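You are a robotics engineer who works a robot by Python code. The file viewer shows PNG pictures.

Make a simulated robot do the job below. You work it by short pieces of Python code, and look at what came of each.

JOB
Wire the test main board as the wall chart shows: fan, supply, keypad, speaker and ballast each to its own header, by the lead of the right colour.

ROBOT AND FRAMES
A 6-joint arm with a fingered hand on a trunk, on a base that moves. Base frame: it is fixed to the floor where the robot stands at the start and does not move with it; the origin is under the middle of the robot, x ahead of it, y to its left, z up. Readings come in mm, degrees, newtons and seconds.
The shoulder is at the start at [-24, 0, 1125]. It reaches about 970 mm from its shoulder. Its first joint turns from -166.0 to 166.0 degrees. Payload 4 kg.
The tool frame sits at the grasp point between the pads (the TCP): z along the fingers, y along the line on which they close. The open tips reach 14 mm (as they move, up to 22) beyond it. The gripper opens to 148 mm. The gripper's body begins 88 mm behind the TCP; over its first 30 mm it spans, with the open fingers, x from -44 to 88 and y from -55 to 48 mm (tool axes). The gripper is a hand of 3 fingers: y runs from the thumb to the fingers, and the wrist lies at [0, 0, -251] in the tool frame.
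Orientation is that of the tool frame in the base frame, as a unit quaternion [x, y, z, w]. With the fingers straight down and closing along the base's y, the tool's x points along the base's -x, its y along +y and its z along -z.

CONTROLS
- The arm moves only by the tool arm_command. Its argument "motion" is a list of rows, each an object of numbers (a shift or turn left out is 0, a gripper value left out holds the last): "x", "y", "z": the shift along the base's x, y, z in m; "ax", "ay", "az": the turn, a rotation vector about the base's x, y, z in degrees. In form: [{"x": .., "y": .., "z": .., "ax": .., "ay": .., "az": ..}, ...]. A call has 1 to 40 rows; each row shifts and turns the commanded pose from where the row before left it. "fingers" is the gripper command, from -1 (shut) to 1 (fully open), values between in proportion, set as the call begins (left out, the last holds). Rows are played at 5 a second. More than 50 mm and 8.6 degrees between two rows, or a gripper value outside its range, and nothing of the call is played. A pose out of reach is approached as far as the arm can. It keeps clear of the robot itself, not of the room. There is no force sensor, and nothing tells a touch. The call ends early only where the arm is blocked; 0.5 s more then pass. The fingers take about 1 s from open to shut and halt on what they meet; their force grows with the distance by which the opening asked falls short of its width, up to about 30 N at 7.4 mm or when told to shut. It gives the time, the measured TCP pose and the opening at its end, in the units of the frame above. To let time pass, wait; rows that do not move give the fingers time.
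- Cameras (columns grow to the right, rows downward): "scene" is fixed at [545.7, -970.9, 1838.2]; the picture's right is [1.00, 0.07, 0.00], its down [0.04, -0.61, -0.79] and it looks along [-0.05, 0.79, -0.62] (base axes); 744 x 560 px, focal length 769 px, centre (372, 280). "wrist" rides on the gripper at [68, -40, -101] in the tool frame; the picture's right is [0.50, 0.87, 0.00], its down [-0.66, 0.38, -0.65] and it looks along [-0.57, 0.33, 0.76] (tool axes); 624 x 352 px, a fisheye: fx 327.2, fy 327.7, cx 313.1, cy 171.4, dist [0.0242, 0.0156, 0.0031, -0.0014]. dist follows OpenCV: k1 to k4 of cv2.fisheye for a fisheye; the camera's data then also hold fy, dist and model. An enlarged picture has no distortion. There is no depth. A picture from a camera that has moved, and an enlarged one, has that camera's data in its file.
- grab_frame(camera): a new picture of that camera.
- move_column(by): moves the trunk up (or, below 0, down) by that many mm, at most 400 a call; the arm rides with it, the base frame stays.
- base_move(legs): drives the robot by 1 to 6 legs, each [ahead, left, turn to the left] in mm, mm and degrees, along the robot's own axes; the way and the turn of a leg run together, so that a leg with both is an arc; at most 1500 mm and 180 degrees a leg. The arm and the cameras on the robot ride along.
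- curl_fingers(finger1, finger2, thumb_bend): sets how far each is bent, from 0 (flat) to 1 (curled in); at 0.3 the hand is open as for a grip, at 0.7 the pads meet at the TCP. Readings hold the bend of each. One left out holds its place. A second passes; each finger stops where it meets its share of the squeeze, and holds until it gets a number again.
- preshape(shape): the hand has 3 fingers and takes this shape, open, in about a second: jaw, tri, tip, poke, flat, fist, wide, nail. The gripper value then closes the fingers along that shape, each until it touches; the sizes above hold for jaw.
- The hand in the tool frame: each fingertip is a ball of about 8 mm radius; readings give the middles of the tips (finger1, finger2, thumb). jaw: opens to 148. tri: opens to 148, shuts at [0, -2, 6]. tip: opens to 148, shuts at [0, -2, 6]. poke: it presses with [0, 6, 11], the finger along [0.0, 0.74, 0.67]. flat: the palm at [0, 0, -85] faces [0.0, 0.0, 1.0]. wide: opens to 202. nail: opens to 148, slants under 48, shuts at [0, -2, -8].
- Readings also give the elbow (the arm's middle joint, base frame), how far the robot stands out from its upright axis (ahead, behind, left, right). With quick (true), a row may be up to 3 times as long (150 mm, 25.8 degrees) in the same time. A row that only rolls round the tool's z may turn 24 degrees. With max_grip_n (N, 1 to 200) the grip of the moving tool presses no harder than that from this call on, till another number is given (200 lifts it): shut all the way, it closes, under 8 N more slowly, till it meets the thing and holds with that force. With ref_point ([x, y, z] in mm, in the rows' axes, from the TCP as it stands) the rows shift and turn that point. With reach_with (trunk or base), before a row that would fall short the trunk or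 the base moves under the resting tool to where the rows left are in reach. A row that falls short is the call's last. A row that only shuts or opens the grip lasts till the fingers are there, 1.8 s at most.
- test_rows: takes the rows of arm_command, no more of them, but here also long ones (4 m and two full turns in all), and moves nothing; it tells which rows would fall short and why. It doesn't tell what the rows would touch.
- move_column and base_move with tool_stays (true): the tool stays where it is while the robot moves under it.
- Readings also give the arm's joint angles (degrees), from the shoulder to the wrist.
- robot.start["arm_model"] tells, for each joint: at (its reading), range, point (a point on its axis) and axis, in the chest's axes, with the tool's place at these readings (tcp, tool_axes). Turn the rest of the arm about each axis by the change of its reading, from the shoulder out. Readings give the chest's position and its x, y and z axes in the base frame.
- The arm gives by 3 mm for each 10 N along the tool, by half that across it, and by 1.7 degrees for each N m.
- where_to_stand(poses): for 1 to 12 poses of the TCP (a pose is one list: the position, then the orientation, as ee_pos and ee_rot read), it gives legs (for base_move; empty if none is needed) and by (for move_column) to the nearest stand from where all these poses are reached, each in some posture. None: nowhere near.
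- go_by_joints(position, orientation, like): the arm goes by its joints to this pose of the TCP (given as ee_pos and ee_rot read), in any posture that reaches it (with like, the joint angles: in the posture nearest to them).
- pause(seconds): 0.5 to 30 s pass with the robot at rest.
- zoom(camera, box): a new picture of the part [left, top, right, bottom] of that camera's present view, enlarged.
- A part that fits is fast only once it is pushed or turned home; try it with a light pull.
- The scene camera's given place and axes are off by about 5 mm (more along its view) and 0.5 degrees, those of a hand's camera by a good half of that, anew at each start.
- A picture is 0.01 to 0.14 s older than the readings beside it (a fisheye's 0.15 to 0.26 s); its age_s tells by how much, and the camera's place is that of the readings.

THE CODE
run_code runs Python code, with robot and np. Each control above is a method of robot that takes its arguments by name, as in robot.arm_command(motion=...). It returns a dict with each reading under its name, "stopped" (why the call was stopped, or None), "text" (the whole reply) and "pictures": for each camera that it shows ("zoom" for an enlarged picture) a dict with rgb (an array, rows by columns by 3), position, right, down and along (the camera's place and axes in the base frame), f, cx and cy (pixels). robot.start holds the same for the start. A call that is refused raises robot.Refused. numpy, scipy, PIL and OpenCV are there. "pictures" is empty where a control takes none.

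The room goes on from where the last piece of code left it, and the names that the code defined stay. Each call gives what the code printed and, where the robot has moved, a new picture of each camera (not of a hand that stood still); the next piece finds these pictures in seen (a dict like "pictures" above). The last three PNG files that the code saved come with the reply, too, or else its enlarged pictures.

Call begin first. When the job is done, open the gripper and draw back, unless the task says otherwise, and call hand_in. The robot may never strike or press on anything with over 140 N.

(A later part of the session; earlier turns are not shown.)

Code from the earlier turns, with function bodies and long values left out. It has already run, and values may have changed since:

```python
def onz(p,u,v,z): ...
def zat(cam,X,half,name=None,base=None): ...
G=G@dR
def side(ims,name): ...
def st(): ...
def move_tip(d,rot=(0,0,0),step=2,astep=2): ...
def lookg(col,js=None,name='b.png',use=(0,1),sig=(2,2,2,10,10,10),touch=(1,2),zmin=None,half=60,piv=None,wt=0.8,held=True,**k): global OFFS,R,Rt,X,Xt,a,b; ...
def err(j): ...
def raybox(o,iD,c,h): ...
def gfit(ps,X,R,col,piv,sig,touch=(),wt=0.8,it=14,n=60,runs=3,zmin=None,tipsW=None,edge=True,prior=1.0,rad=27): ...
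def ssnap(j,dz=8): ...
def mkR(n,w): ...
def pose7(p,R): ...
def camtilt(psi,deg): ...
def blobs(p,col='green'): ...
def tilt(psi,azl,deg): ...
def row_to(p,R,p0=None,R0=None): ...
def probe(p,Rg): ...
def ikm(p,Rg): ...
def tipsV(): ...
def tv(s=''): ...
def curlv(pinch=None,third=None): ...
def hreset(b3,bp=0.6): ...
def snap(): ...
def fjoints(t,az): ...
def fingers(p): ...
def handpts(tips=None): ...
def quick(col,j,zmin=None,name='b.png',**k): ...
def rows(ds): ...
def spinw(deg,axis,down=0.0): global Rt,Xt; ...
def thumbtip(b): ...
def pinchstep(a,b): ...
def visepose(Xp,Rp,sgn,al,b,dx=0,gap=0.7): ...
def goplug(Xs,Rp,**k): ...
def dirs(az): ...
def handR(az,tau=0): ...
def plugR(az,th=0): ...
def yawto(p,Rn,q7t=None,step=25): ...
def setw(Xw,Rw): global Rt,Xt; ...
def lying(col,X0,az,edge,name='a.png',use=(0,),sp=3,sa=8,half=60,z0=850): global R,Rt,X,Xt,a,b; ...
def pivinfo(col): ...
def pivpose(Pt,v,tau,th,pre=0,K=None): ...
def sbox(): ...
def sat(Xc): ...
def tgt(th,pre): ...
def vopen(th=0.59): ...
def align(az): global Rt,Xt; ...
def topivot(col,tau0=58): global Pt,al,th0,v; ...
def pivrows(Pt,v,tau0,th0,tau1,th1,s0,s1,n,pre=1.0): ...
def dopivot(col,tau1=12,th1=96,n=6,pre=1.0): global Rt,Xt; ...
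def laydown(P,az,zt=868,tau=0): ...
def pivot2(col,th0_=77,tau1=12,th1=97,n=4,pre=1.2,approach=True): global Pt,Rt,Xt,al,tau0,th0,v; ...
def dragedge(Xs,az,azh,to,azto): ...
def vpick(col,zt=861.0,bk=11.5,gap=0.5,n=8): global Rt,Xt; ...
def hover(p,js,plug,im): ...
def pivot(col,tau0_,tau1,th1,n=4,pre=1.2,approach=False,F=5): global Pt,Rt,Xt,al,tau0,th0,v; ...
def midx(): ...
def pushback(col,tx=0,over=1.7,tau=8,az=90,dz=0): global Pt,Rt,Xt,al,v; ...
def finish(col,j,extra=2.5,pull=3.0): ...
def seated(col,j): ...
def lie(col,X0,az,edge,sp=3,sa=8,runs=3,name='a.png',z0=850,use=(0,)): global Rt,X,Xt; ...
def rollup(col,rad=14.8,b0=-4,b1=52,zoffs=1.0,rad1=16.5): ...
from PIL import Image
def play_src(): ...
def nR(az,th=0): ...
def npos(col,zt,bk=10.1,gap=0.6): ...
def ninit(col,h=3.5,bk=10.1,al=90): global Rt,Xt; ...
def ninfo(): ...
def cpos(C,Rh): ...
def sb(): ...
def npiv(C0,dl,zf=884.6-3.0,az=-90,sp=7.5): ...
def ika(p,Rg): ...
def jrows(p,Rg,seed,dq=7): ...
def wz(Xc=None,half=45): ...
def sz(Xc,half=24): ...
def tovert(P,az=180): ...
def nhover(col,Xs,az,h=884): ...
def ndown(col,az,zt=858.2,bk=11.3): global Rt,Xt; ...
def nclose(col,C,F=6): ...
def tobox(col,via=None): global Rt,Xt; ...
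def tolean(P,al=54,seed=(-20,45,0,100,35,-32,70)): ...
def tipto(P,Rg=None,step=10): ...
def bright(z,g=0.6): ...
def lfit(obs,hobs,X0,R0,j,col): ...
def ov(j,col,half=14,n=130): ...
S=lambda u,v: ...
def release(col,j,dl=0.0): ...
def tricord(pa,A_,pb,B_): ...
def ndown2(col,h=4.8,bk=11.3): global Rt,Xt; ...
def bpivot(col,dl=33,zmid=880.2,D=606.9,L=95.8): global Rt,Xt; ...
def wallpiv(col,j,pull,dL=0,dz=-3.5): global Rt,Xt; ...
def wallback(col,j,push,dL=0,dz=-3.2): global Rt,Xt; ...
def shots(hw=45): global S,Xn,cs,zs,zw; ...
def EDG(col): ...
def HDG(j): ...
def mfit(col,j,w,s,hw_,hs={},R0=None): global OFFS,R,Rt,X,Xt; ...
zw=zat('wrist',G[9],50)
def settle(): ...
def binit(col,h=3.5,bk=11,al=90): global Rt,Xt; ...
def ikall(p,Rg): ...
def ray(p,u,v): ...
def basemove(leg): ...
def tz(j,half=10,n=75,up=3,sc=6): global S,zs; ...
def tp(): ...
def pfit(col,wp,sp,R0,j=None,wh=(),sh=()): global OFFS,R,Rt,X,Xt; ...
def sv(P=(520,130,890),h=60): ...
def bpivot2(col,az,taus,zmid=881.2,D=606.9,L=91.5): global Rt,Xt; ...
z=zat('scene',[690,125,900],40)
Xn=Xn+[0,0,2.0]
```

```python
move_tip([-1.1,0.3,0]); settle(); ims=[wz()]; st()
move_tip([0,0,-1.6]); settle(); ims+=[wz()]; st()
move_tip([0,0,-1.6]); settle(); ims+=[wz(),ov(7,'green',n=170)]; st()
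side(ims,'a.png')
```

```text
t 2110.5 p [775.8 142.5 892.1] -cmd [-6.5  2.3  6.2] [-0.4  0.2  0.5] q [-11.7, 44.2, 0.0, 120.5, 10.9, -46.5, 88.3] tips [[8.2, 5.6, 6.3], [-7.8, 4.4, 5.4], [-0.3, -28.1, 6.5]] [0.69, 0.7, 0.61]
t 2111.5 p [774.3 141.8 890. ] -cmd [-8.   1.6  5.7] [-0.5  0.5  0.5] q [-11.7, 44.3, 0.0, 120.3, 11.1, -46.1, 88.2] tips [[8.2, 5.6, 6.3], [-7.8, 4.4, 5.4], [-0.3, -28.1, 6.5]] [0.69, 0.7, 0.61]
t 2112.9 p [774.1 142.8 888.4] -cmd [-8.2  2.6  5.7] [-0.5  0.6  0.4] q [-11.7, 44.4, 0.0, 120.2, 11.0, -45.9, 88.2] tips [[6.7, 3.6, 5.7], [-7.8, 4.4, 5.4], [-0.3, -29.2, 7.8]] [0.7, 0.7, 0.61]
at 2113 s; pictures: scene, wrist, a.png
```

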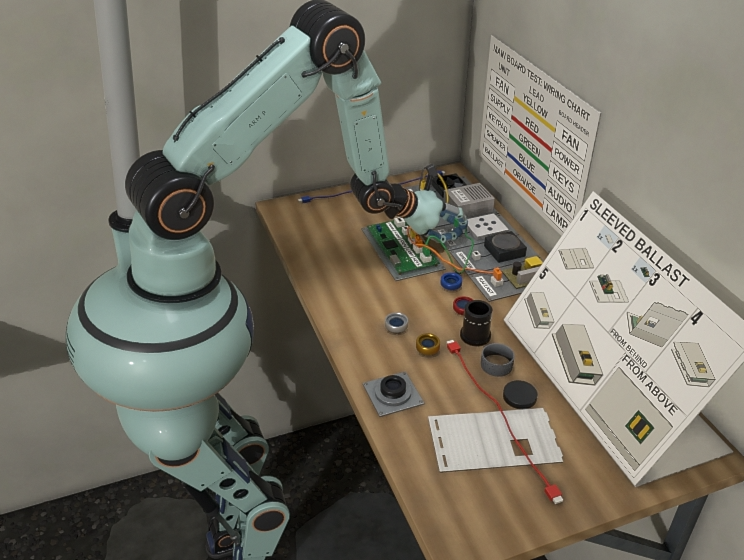

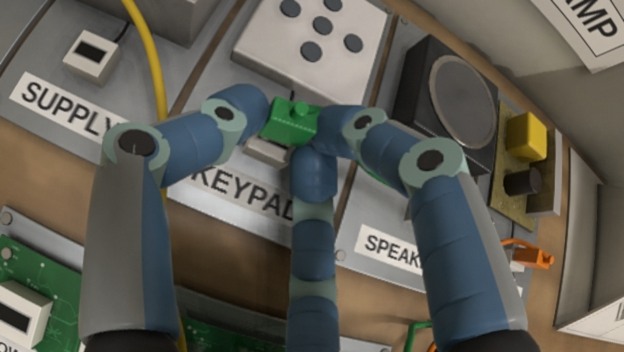

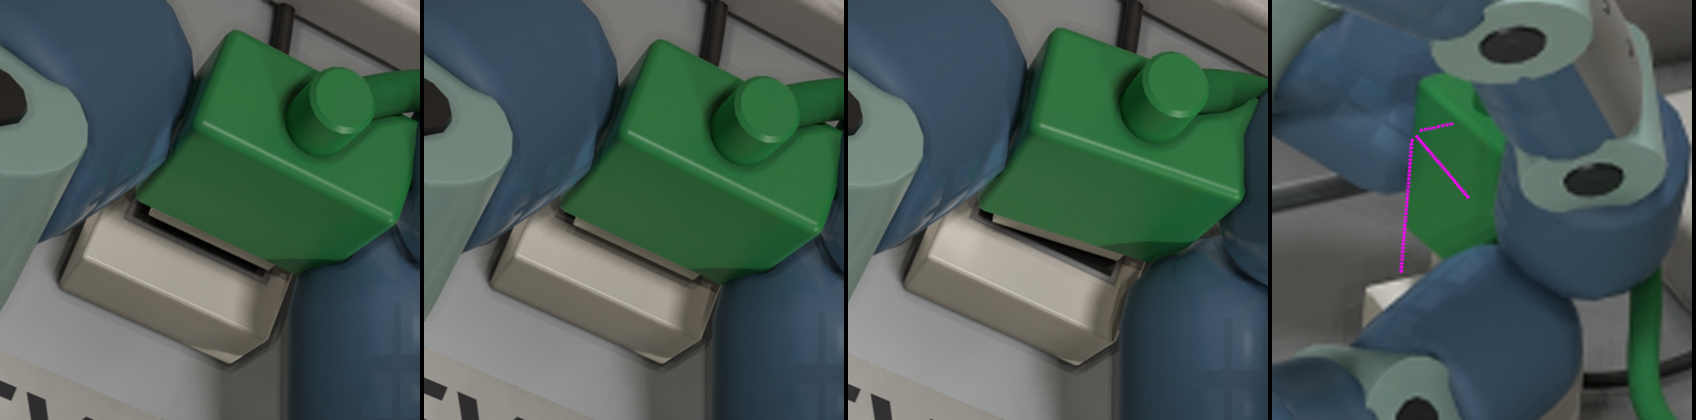

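```python
shots(); lookg('green',js=[7],sig=(1.2,1.2,1.2,5,5,10),runs=3,name='c.png'); ninfo(); st()
```

```text
camfix [ 2.1 -2.4 -1.3] 44.9
gfit [(228.5, 0.0, 0.0), (224.3, 0.1, 0.4), (219.5, 0.1, 1.3)] (442.2, 425.0, array([70.3, 31.7]))
plug [783.1 155.3 874.2] nose [-0.053, 0.017, -0.998] wid [-0.156, 0.987, 0.025] offs [0.1 0.1 0.2]
alpha -0.9 nx -58.4 tips in plug [[-18.3, -1.6, -15.1], [-18.0, -9.5, -2.9], [14.5, 0.8, -8.3]]
tip-slot [-0.1  0.3 -1.7] shoulder [0.3 0.2 6.3] rot err [1.2 3.  9. ]
tips in plug (nominal) [[-19.5, -1.1, -15.7], [-18.4, -8.9, -2.7], [14.6, -0.1, -9.2]] alpha 58.4 x in tool [-0.1 -1.  -0.1]
t 2112.9 p [774.1 142.8 888.4] -cmd [-8.2  2.6  5.7] [-0.5  0.6  0.4] q [-11.7, 44.4, 0.0, 120.2, 11.0, -45.9, 88.2] tips [[6.7, 3.6, 5.7], [-7.8, 4.4, 5.4], [-0.3, -29.2, 7.8]] [0.7, 0.7, 0.61]
at 2113 s; pictures: a.png, b.png, c.png
```

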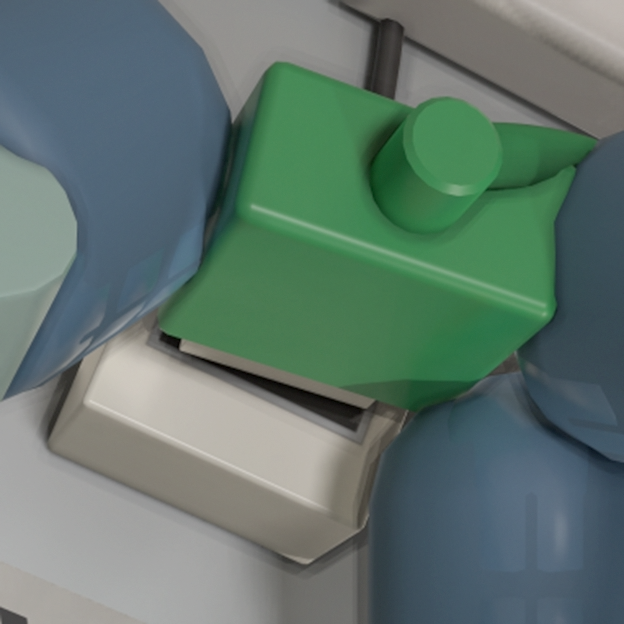

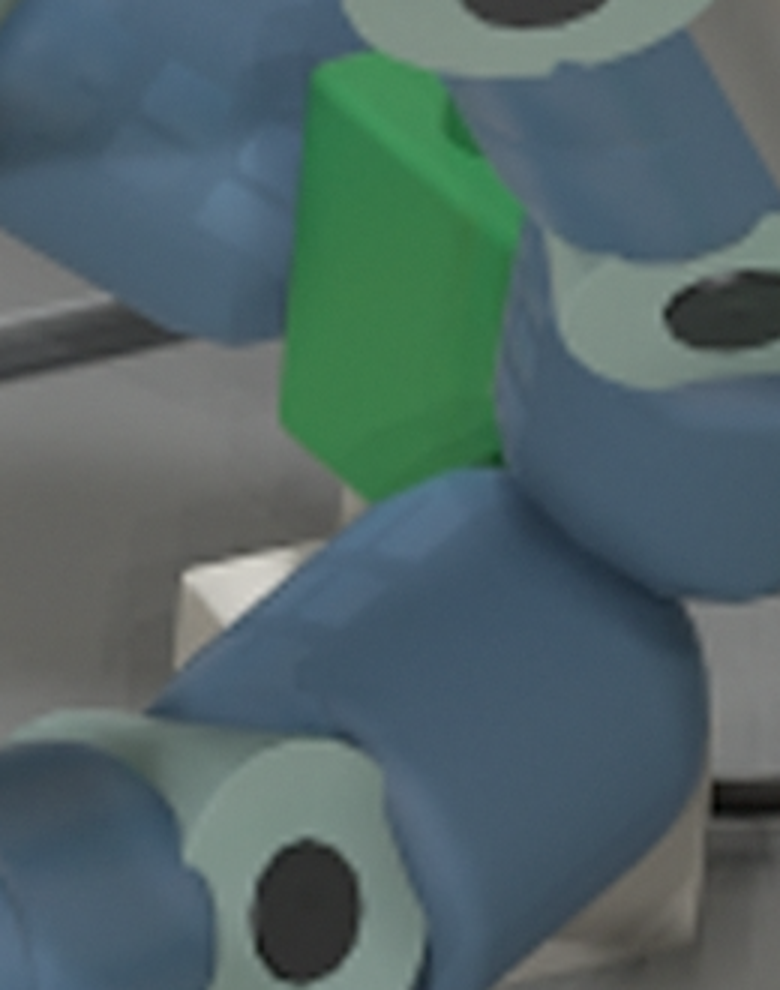

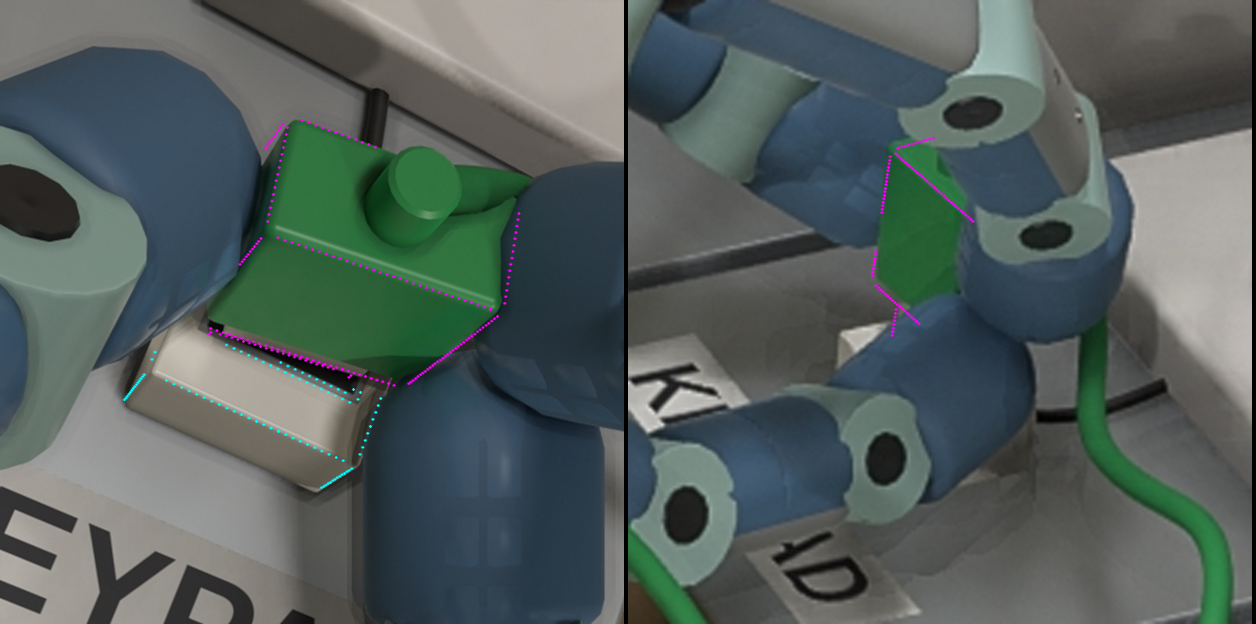

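```python
move_tip([0,0,0.6]); ims=[]
for k in range(3):
    move_tip([0.1,0.15,0],rot=(0,0,-2.7)); settle(); ims+=[wz(G[7]+[0,0,2])]; st()
ims+=[ov(7,'green',n=170)]; side(ims,'a.png')
```

```text
t 2115.1 p [776.1 142.6 887.6] -cmd [-5.6  1.9  4.3] [-0.6  0.4  0.6] q [-13.0, 44.5, 0.0, 120.0, 15.4, -46.3, 87.0] tips [[8.1, 4.9, 5.3], [-6.8, 4.9, 5.6], [0.1, -28.3, 8.6]] [0.69, 0.7, 0.61]
t 2116.5 p [775.3 143.1 887.9] -cmd [-5.7  2.   4.6] [-0.6  0.6  1.1] q [-14.3, 44.7, 0.0, 119.6, 19.8, -46.3, 85.9] tips [[6.6, 4.3, 5.8], [-6.8, 4.9, 5.6], [0.1, -28.3, 8.6]] [0.7, 0.7, 0.61]
t 2117.8 p [773.2 143.5 888. ] -cmd [-7.3  1.8  4.7] [-0.7  0.4  0.6] q [-15.8, 45.0, 0.0, 119.0, 25.2, -46.6, 84.5] tips [[6.8, 2.7, 6.0], [-6.8, 4.9, 5.6], [0.2, -28.6, 7.8]] [0.7, 0.7, 0.61]
at 2118 s; pictures: scene, wrist, a.png
```

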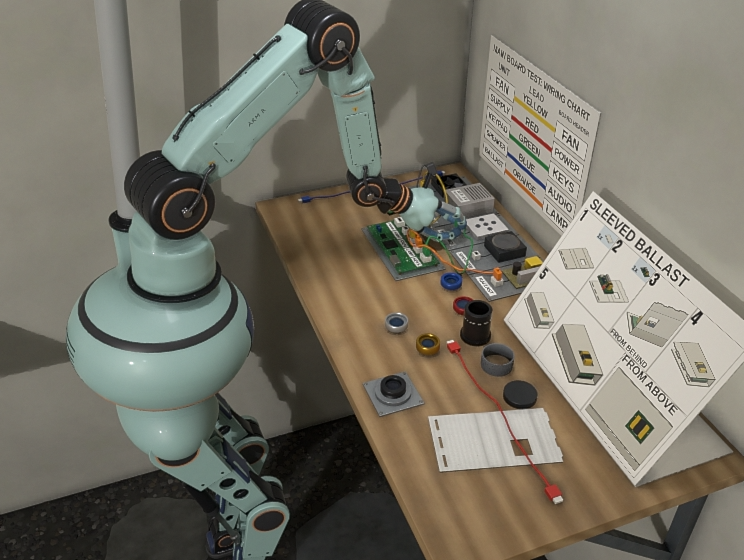

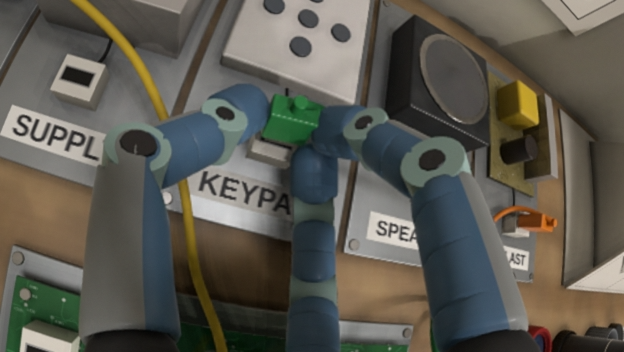

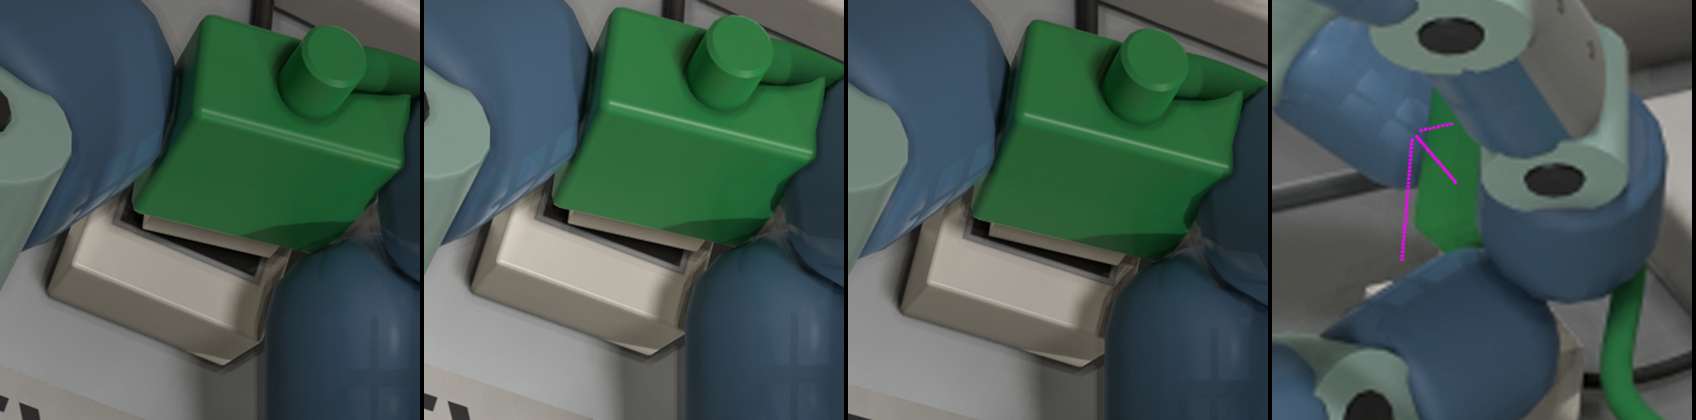

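```python
lookg('green',js=[7],sig=(1.5,1.5,1.5,8,6,8),runs=3,name='c.png'); ninfo(); st(); shots()
```

```text
camfix [ 0.6 -2.3  0.7] 44.0
gfit [(176.1, 0.0, 0.0), (174.8, 0.0, 0.2), (173.3, 0.3, 0.8)] (352.4, 336.5, array([61.9, 14.4]))
plug [783.7 153.4 875.8] nose [-0.122, -0.098, -0.988] wid [-0.06, 0.994, -0.091] offs [-0.1  0.3  0.3]
alpha -16.1 nx -61.1 tips in plug [[-17.1, -4.0, -13.4], [-16.7, -10.7, -1.3], [14.6, -0.5, -10.9]]
tip-slot [-0.1 -2.4  0. ] shoulder [ 0.8 -1.6  7.9] rot err [-5.5  7.2  3.1]
tips in plug (nominal) [[-19.2, -4.0, -13.8], [-16.3, -10.7, -0.5], [14.8, -1.7, -11.4]] alpha 62.1 x in tool [-0.2 -1.  -0.1]
t 2117.8 p [773.2 143.5 888. ] -cmd [-7.3  1.8  4.7] [-0.7  0.4  0.6] q [-15.8, 45.0, 0.0, 119.0, 25.2, -46.6, 84.5] tips [[6.8, 2.7, 6.0], [-6.8, 4.9, 5.6], [0.2, -28.6, 7.8]] [0.7, 0.7, 0.61]
at 2118 s; pictures: c.png, a.png, b.png
```

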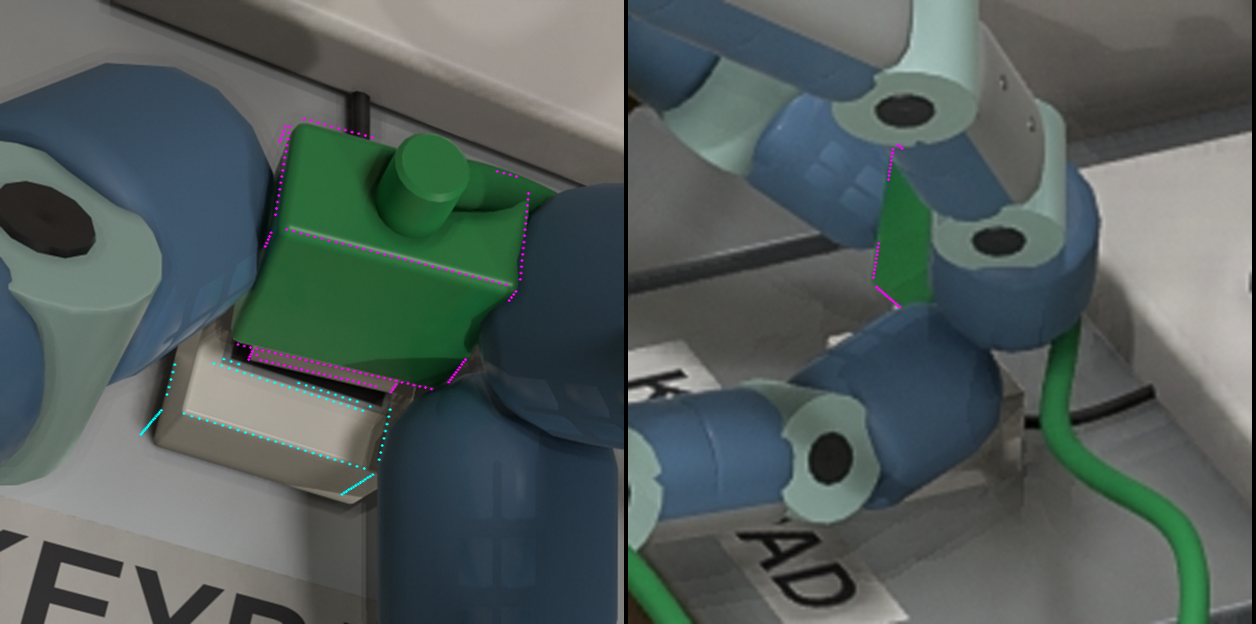

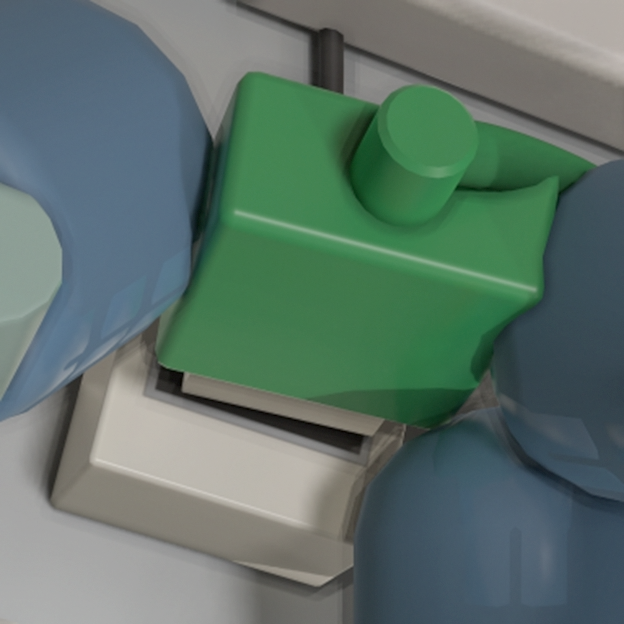

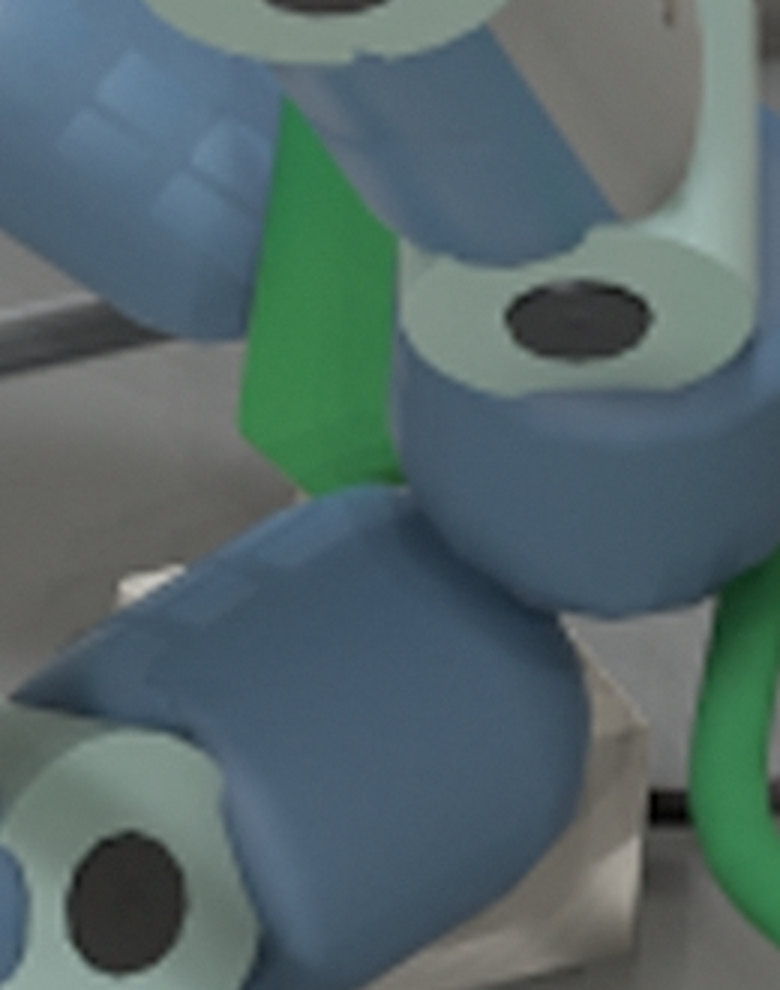

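```python
ims=[]
move_tip([0,1.2,0],rot=(1.5,0,-1.5)); settle(); ims+=[wz(G[7]+[0,0,2])]; st()
move_tip([0,0.6,-0.3],rot=(1.5,0,-1.5)); settle(); ims+=[wz(G[7]+[0,0,2])]; st()
ims+=[ov(7,'green',n=170)]; side(ims,'a.png')
```

```text
t 2119.2 p [773.9 145.5 887.7] -cmd [-6.3  2.9  4.7] [-0.5  0.1  0.5] q [-16.2, 45.1, 0.0, 119.0, 26.0, -46.9, 86.3] tips [[6.8, 2.7, 6.0], [-6.8, 4.9, 5.6], [0.2, -28.6, 7.8]] [0.7, 0.7, 0.61]
t 2120.3 p [772.4 146.  887.1] -cmd [-7.5  3.   4.7] [-0.4  0.3  0.5] q [-16.5, 45.1, 0.0, 118.7, 27.3, -46.3, 87.8] tips [[6.8, 2.7, 6.0], [-6.8, 4.9, 5.6], [0.2, -28.6, 7.8]] [0.7, 0.7, 0.61]
at 2121 s; pictures: scene, wrist, a.png
```

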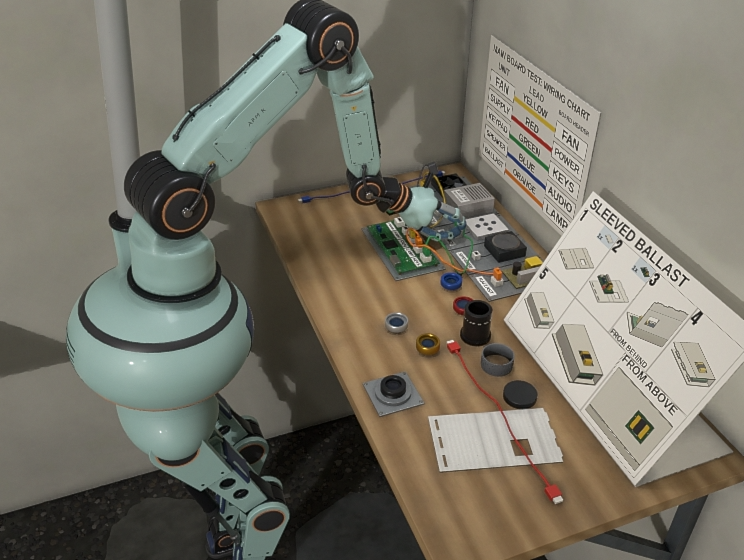

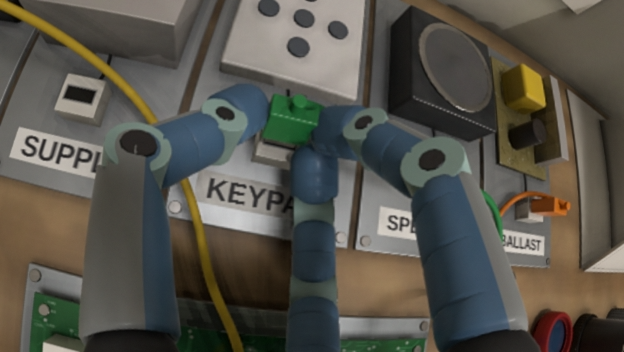

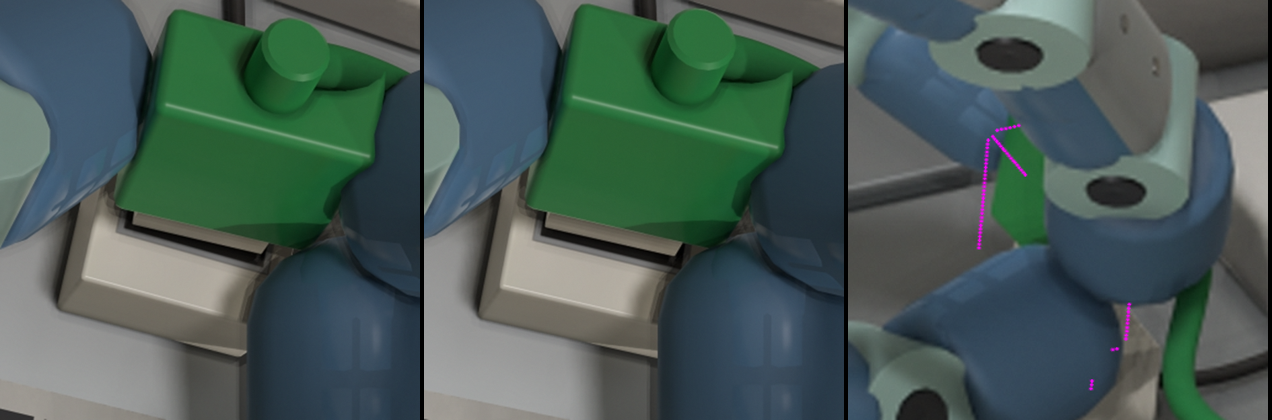

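```python
lookg('green',js=[7],sig=(1.5,1.5,1.5,6,5,5),runs=3,name='c.png'); ninfo(); st(); shots()
```

```text
camfix [ 0.8 -2.9 -0.2] 69.3
gfit [(159.8, 0.0, 0.0), (159.1, 0.1, 0.0), (158.3, 0.1, 0.2)] (312.8, 294.2, array([62.1, 10.2]))
plug [784.  154.8 874.9] nose [-0.15, -0.066, -0.986] wid [-0.002, 0.998, -0.067] offs [0.2 0.3 0.5]
alpha -20.8 nx -61.8 tips in plug [[-17.3, -3.9, -12.7], [-16.5, -10.3, -0.6], [14.5, -0.6, -11.4]]
tip-slot [ 0.  -0.8 -0.8] shoulder [ 1.2 -0.3  7.1] rot err [-3.8  8.6 -0.2]
tips in plug (nominal) [[-19.4, -3.9, -13.1], [-16.2, -10.3, 0.3], [14.7, -1.8, -11.8]] alpha 63.4 x in tool [-0.2 -1.  -0.1]
t 2120.3 p [772.4 146.  887.1] -cmd [-7.5  3.   4.7] [-0.4  0.3  0.5] q [-16.5, 45.1, 0.0, 118.7, 27.3, -46.3, 87.8] tips [[6.8, 2.7, 6.0], [-6.8, 4.9, 5.6], [0.2, -28.6, 7.8]] [0.7, 0.7, 0.61]
at 2121 s; pictures: c.png, a.png, b.png
```

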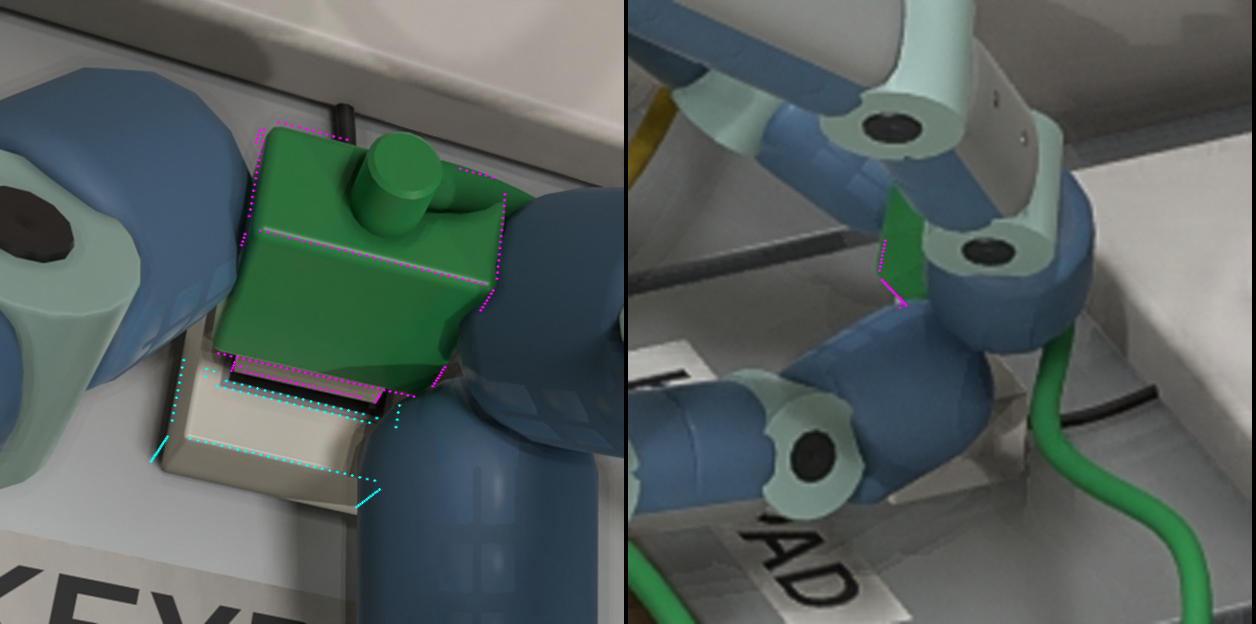

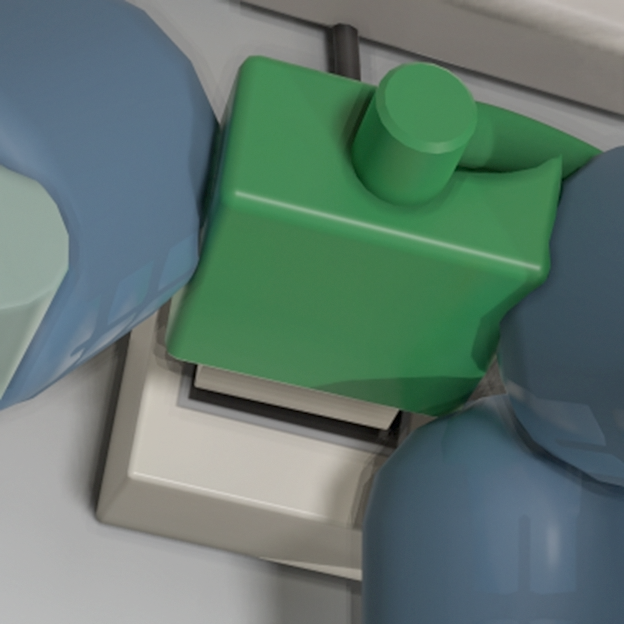

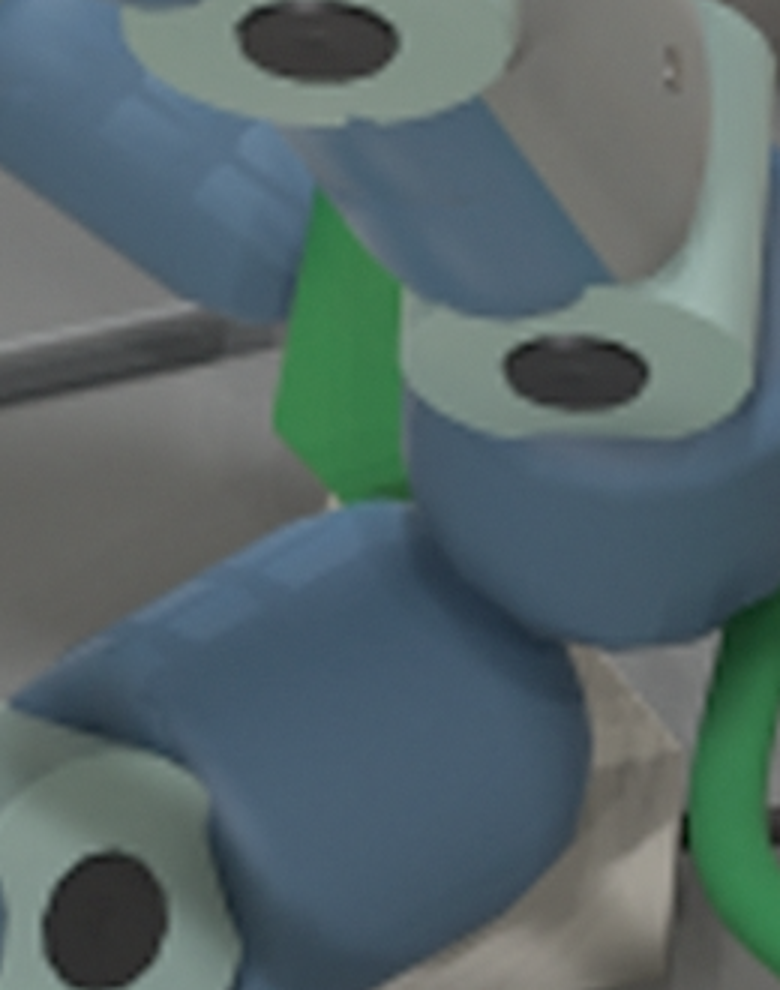

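```python
ims=[]
move_tip([0,0,0.9]); move_tip([-0.8,0,0]); settle(); ims+=[wz(G[7]+[0,0,2])]; st()
move_tip([0,0,-1.3]); settle(); ims+=[wz(G[7]+[0,0,2])]; st()
ims+=[ov(7,'green',n=170)]; side(ims,'a.png')
```

```text
t 2122.7 p [773.5 146.5 887.8] -cmd [-5.5  3.6  4.5] [-0.3  0.2  0.6] q [-16.5, 45.0, 0.0, 118.8, 27.3, -46.5, 87.8] tips [[6.8, 2.7, 6.0], [-6.8, 4.9, 5.6], [0.2, -28.6, 7.8]] [0.7, 0.7, 0.61]
t 2123.7 p [773.2 145.8 886.4] -cmd [-5.9  2.9  4.4] [-0.3  0.4  0.5] q [-16.5, 45.1, 0.0, 118.8, 27.3, -46.3, 87.8] tips [[6.8, 2.7, 6.0], [-6.8, 4.9, 5.6], [0.2, -28.6, 7.8]] [0.7, 0.7, 0.61]
at 2124 s; pictures: scene, wrist, a.png
```

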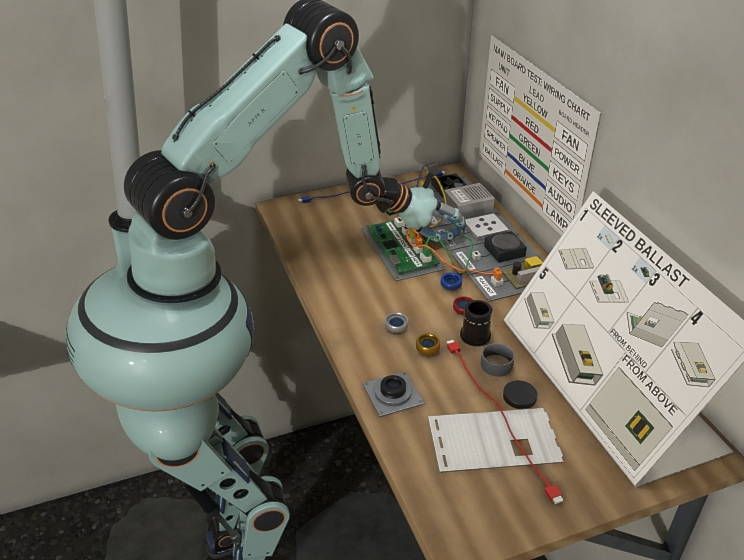

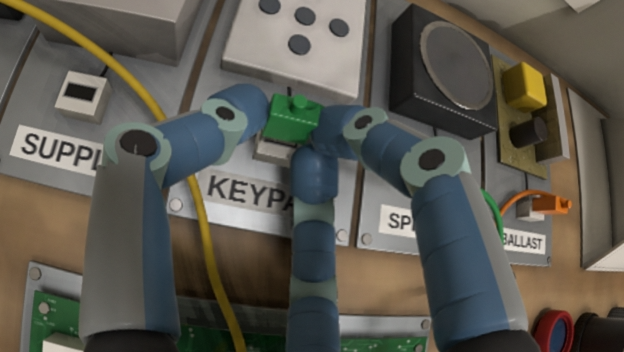

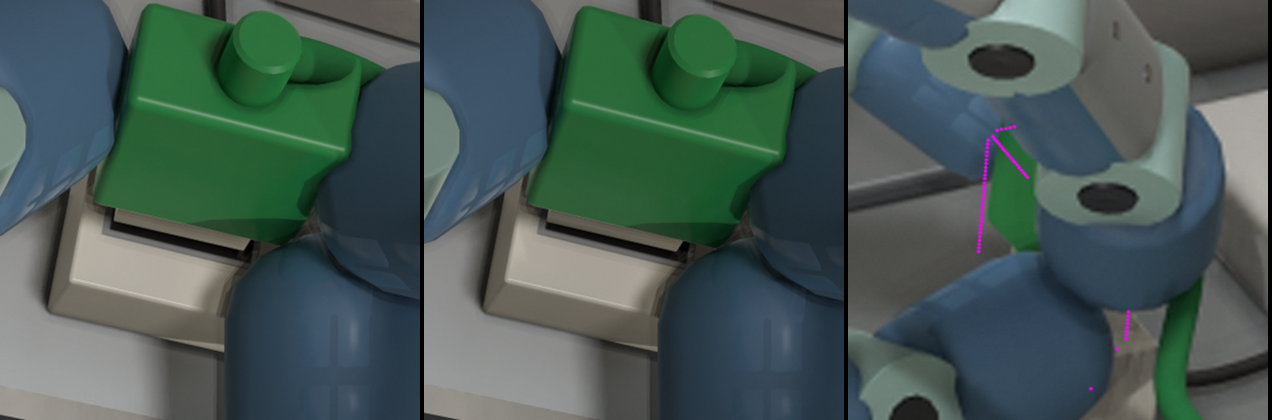

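```python
ims=[]
move_tip([0,0,-1.0],rot=(0,0,-0.8)); settle(); ims+=[wz(G[7]+[0,0,2])]; st()
move_tip([-0.2,0,-1.0]); settle(); ims+=[wz(G[7]+[0,0,2])]; st()
ims+=[ov(7,'green',n=170)]; side(ims,'a.png')
```

```text
t 2124.8 p [773.  145.7 886.2] -cmd [-5.9  2.6  5.2] [-0.3  0.3  0.5] q [-16.8, 45.3, 0.0, 118.6, 28.5, -46.6, 87.6] tips [[6.8, 2.7, 6.0], [-6.8, 4.9, 5.6], [0.2, -28.6, 7.8]] [0.7, 0.7, 0.61]
t 2125.8 p [772.6 145.5 885.6] -cmd [-6.1  2.5  5.6] [-0.4  0.4  0.5] q [-16.8, 45.4, 0.0, 118.6, 28.5, -46.6, 87.7] tips [[6.8, 2.7, 6.0], [-6.8, 4.9, 5.6], [0.2, -28.6, 7.8]] [0.7, 0.7, 0.61]
at 2126 s; pictures: scene, wrist, a.png
```

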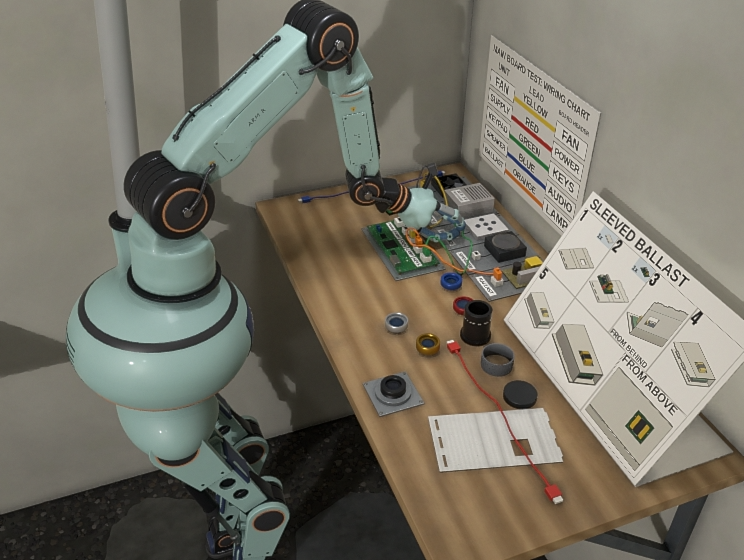

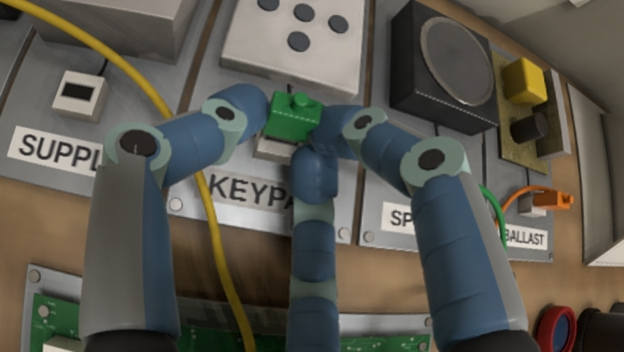

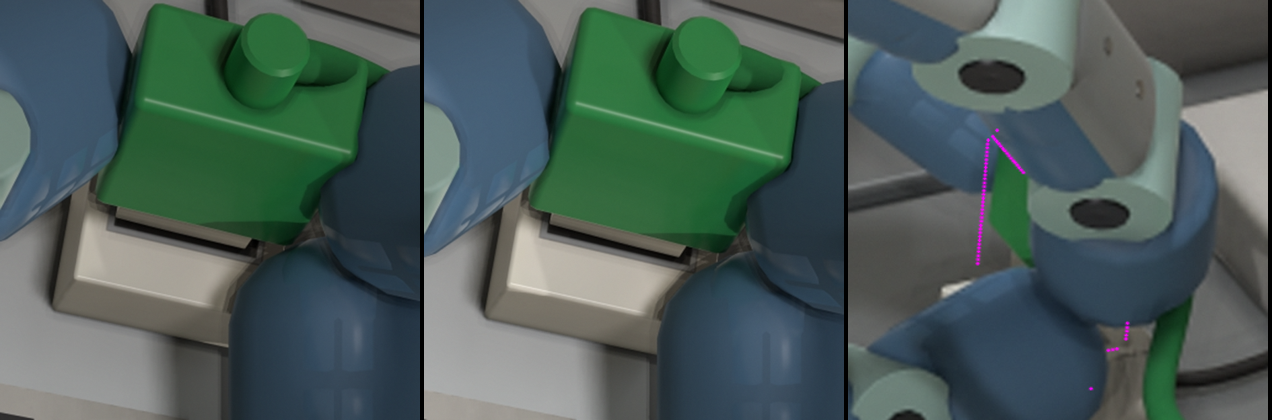

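```python
lookg('green',js=[7],sig=(1.5,1.5,1.5,6,5,5),runs=3,name='c.png'); ninfo(); shots(30)
```

```text
camfix [ 0.3 -2.4  0.2] 34.6
gfit [(148.5, 0.0, 0.0), (146.9, 0.5, 1.1), (146.8, 0.9, 0.5)] (265.0, 241.4, array([67.3,  9.8]))
plug [783.8 154.5 874.2] nose [-0.115, -0.057, -0.992] wid [0.03, 0.998, -0.061] offs [-0.1  0.3  0.3]
alpha -18.1 nx -60.0 tips in plug [[-17.2, -4.4, -12.0], [-16.6, -11.3, -0.1], [14.7, -1.6, -10.3]]
tip-slot [ 0.1 -1.  -1.6] shoulder [ 1.  -0.5  6.3] rot err [-3.4  6.6 -1.9]
tips in plug (nominal) [[-19.3, -4.3, -12.4], [-16.2, -11.3, 0.8], [14.8, -2.9, -10.8]] alpha 61.3 x in tool [-0.2 -1.  -0.1]
at 2126 s; pictures: c.png, a.png, b.png
```

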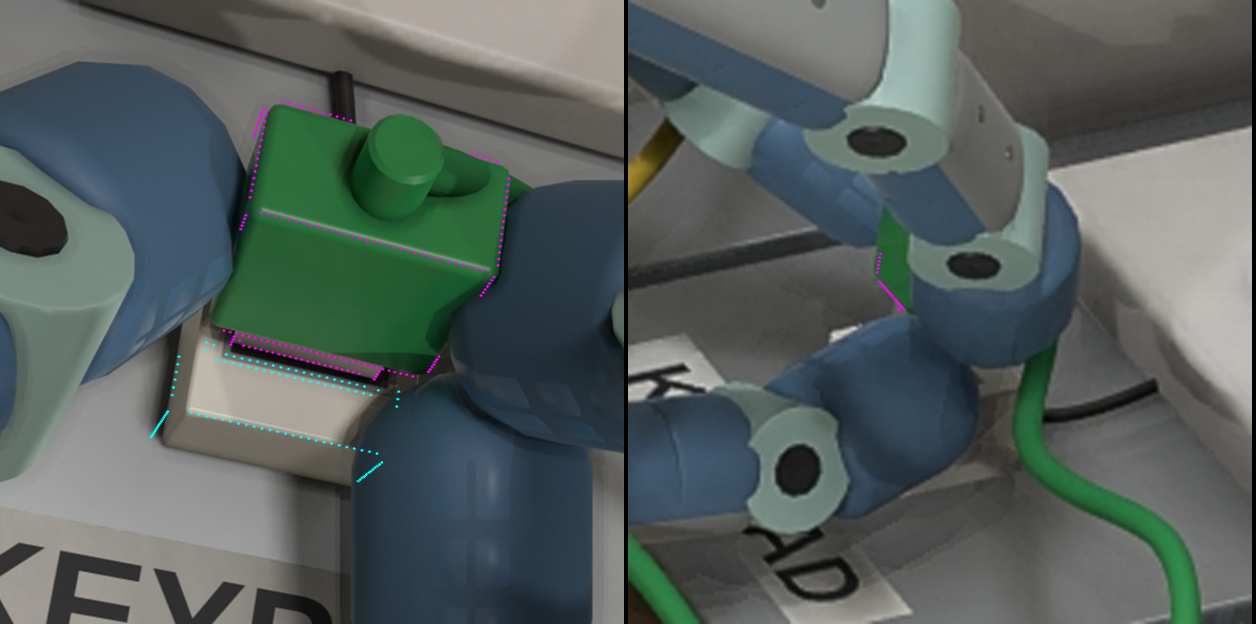

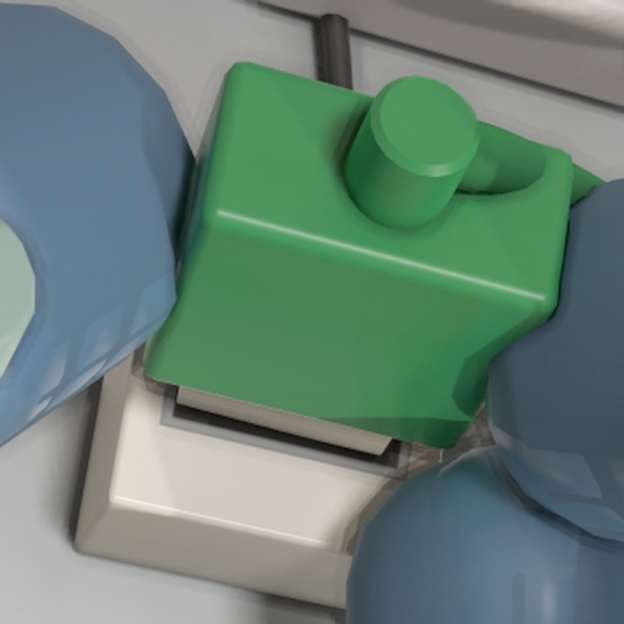

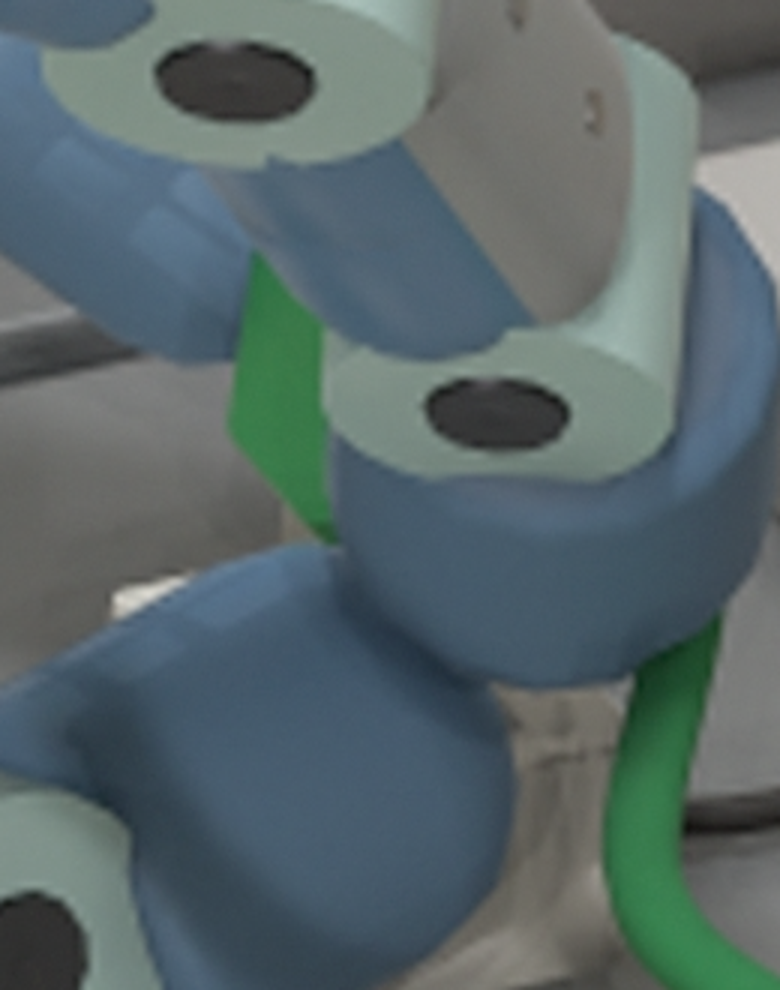

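```python
def wzz(j,half=18):
    z=zat('wrist',G[j]+[-2,0,0],half); return np.array(Image.fromarray(bright(z,0.8)).resize((560,560)))
ims=[wzz(7)]
move_tip([0,0,1.8]); settle(); ims+=[wzz(7)]; st()
move_tip([-0.7,0,0],rot=(1.0,0,1.3)); settle(); ims+=[wzz(7)]; st()
side(ims,'a.png')
```

```text
t 2126.8 p [772.  146.2 885.3] -cmd [-6.7  3.2  3.5] [-0.5  0.2  0.5] q [-16.8, 45.3, 0.0, 118.7, 28.4, -46.8, 87.7] tips [[6.8, 2.7, 6.0], [-6.8, 4.9, 5.6], [0.2, -28.6, 7.8]] [0.7, 0.7, 0.61]
t 2128.0 p [771.9 145.7 885.2] -cmd [-6.3  3.3  3.6] [-0.4  0.3  0.6] q [-15.8, 45.0, 0.0, 119.2, 24.9, -46.3, 89.7] tips [[6.8, 2.7, 6.0], [-6.8, 4.9, 5.6], [0.2, -28.6, 7.8]] [0.7, 0.7, 0.61]
at 2128 s; pictures: scene, wrist, a.png
```

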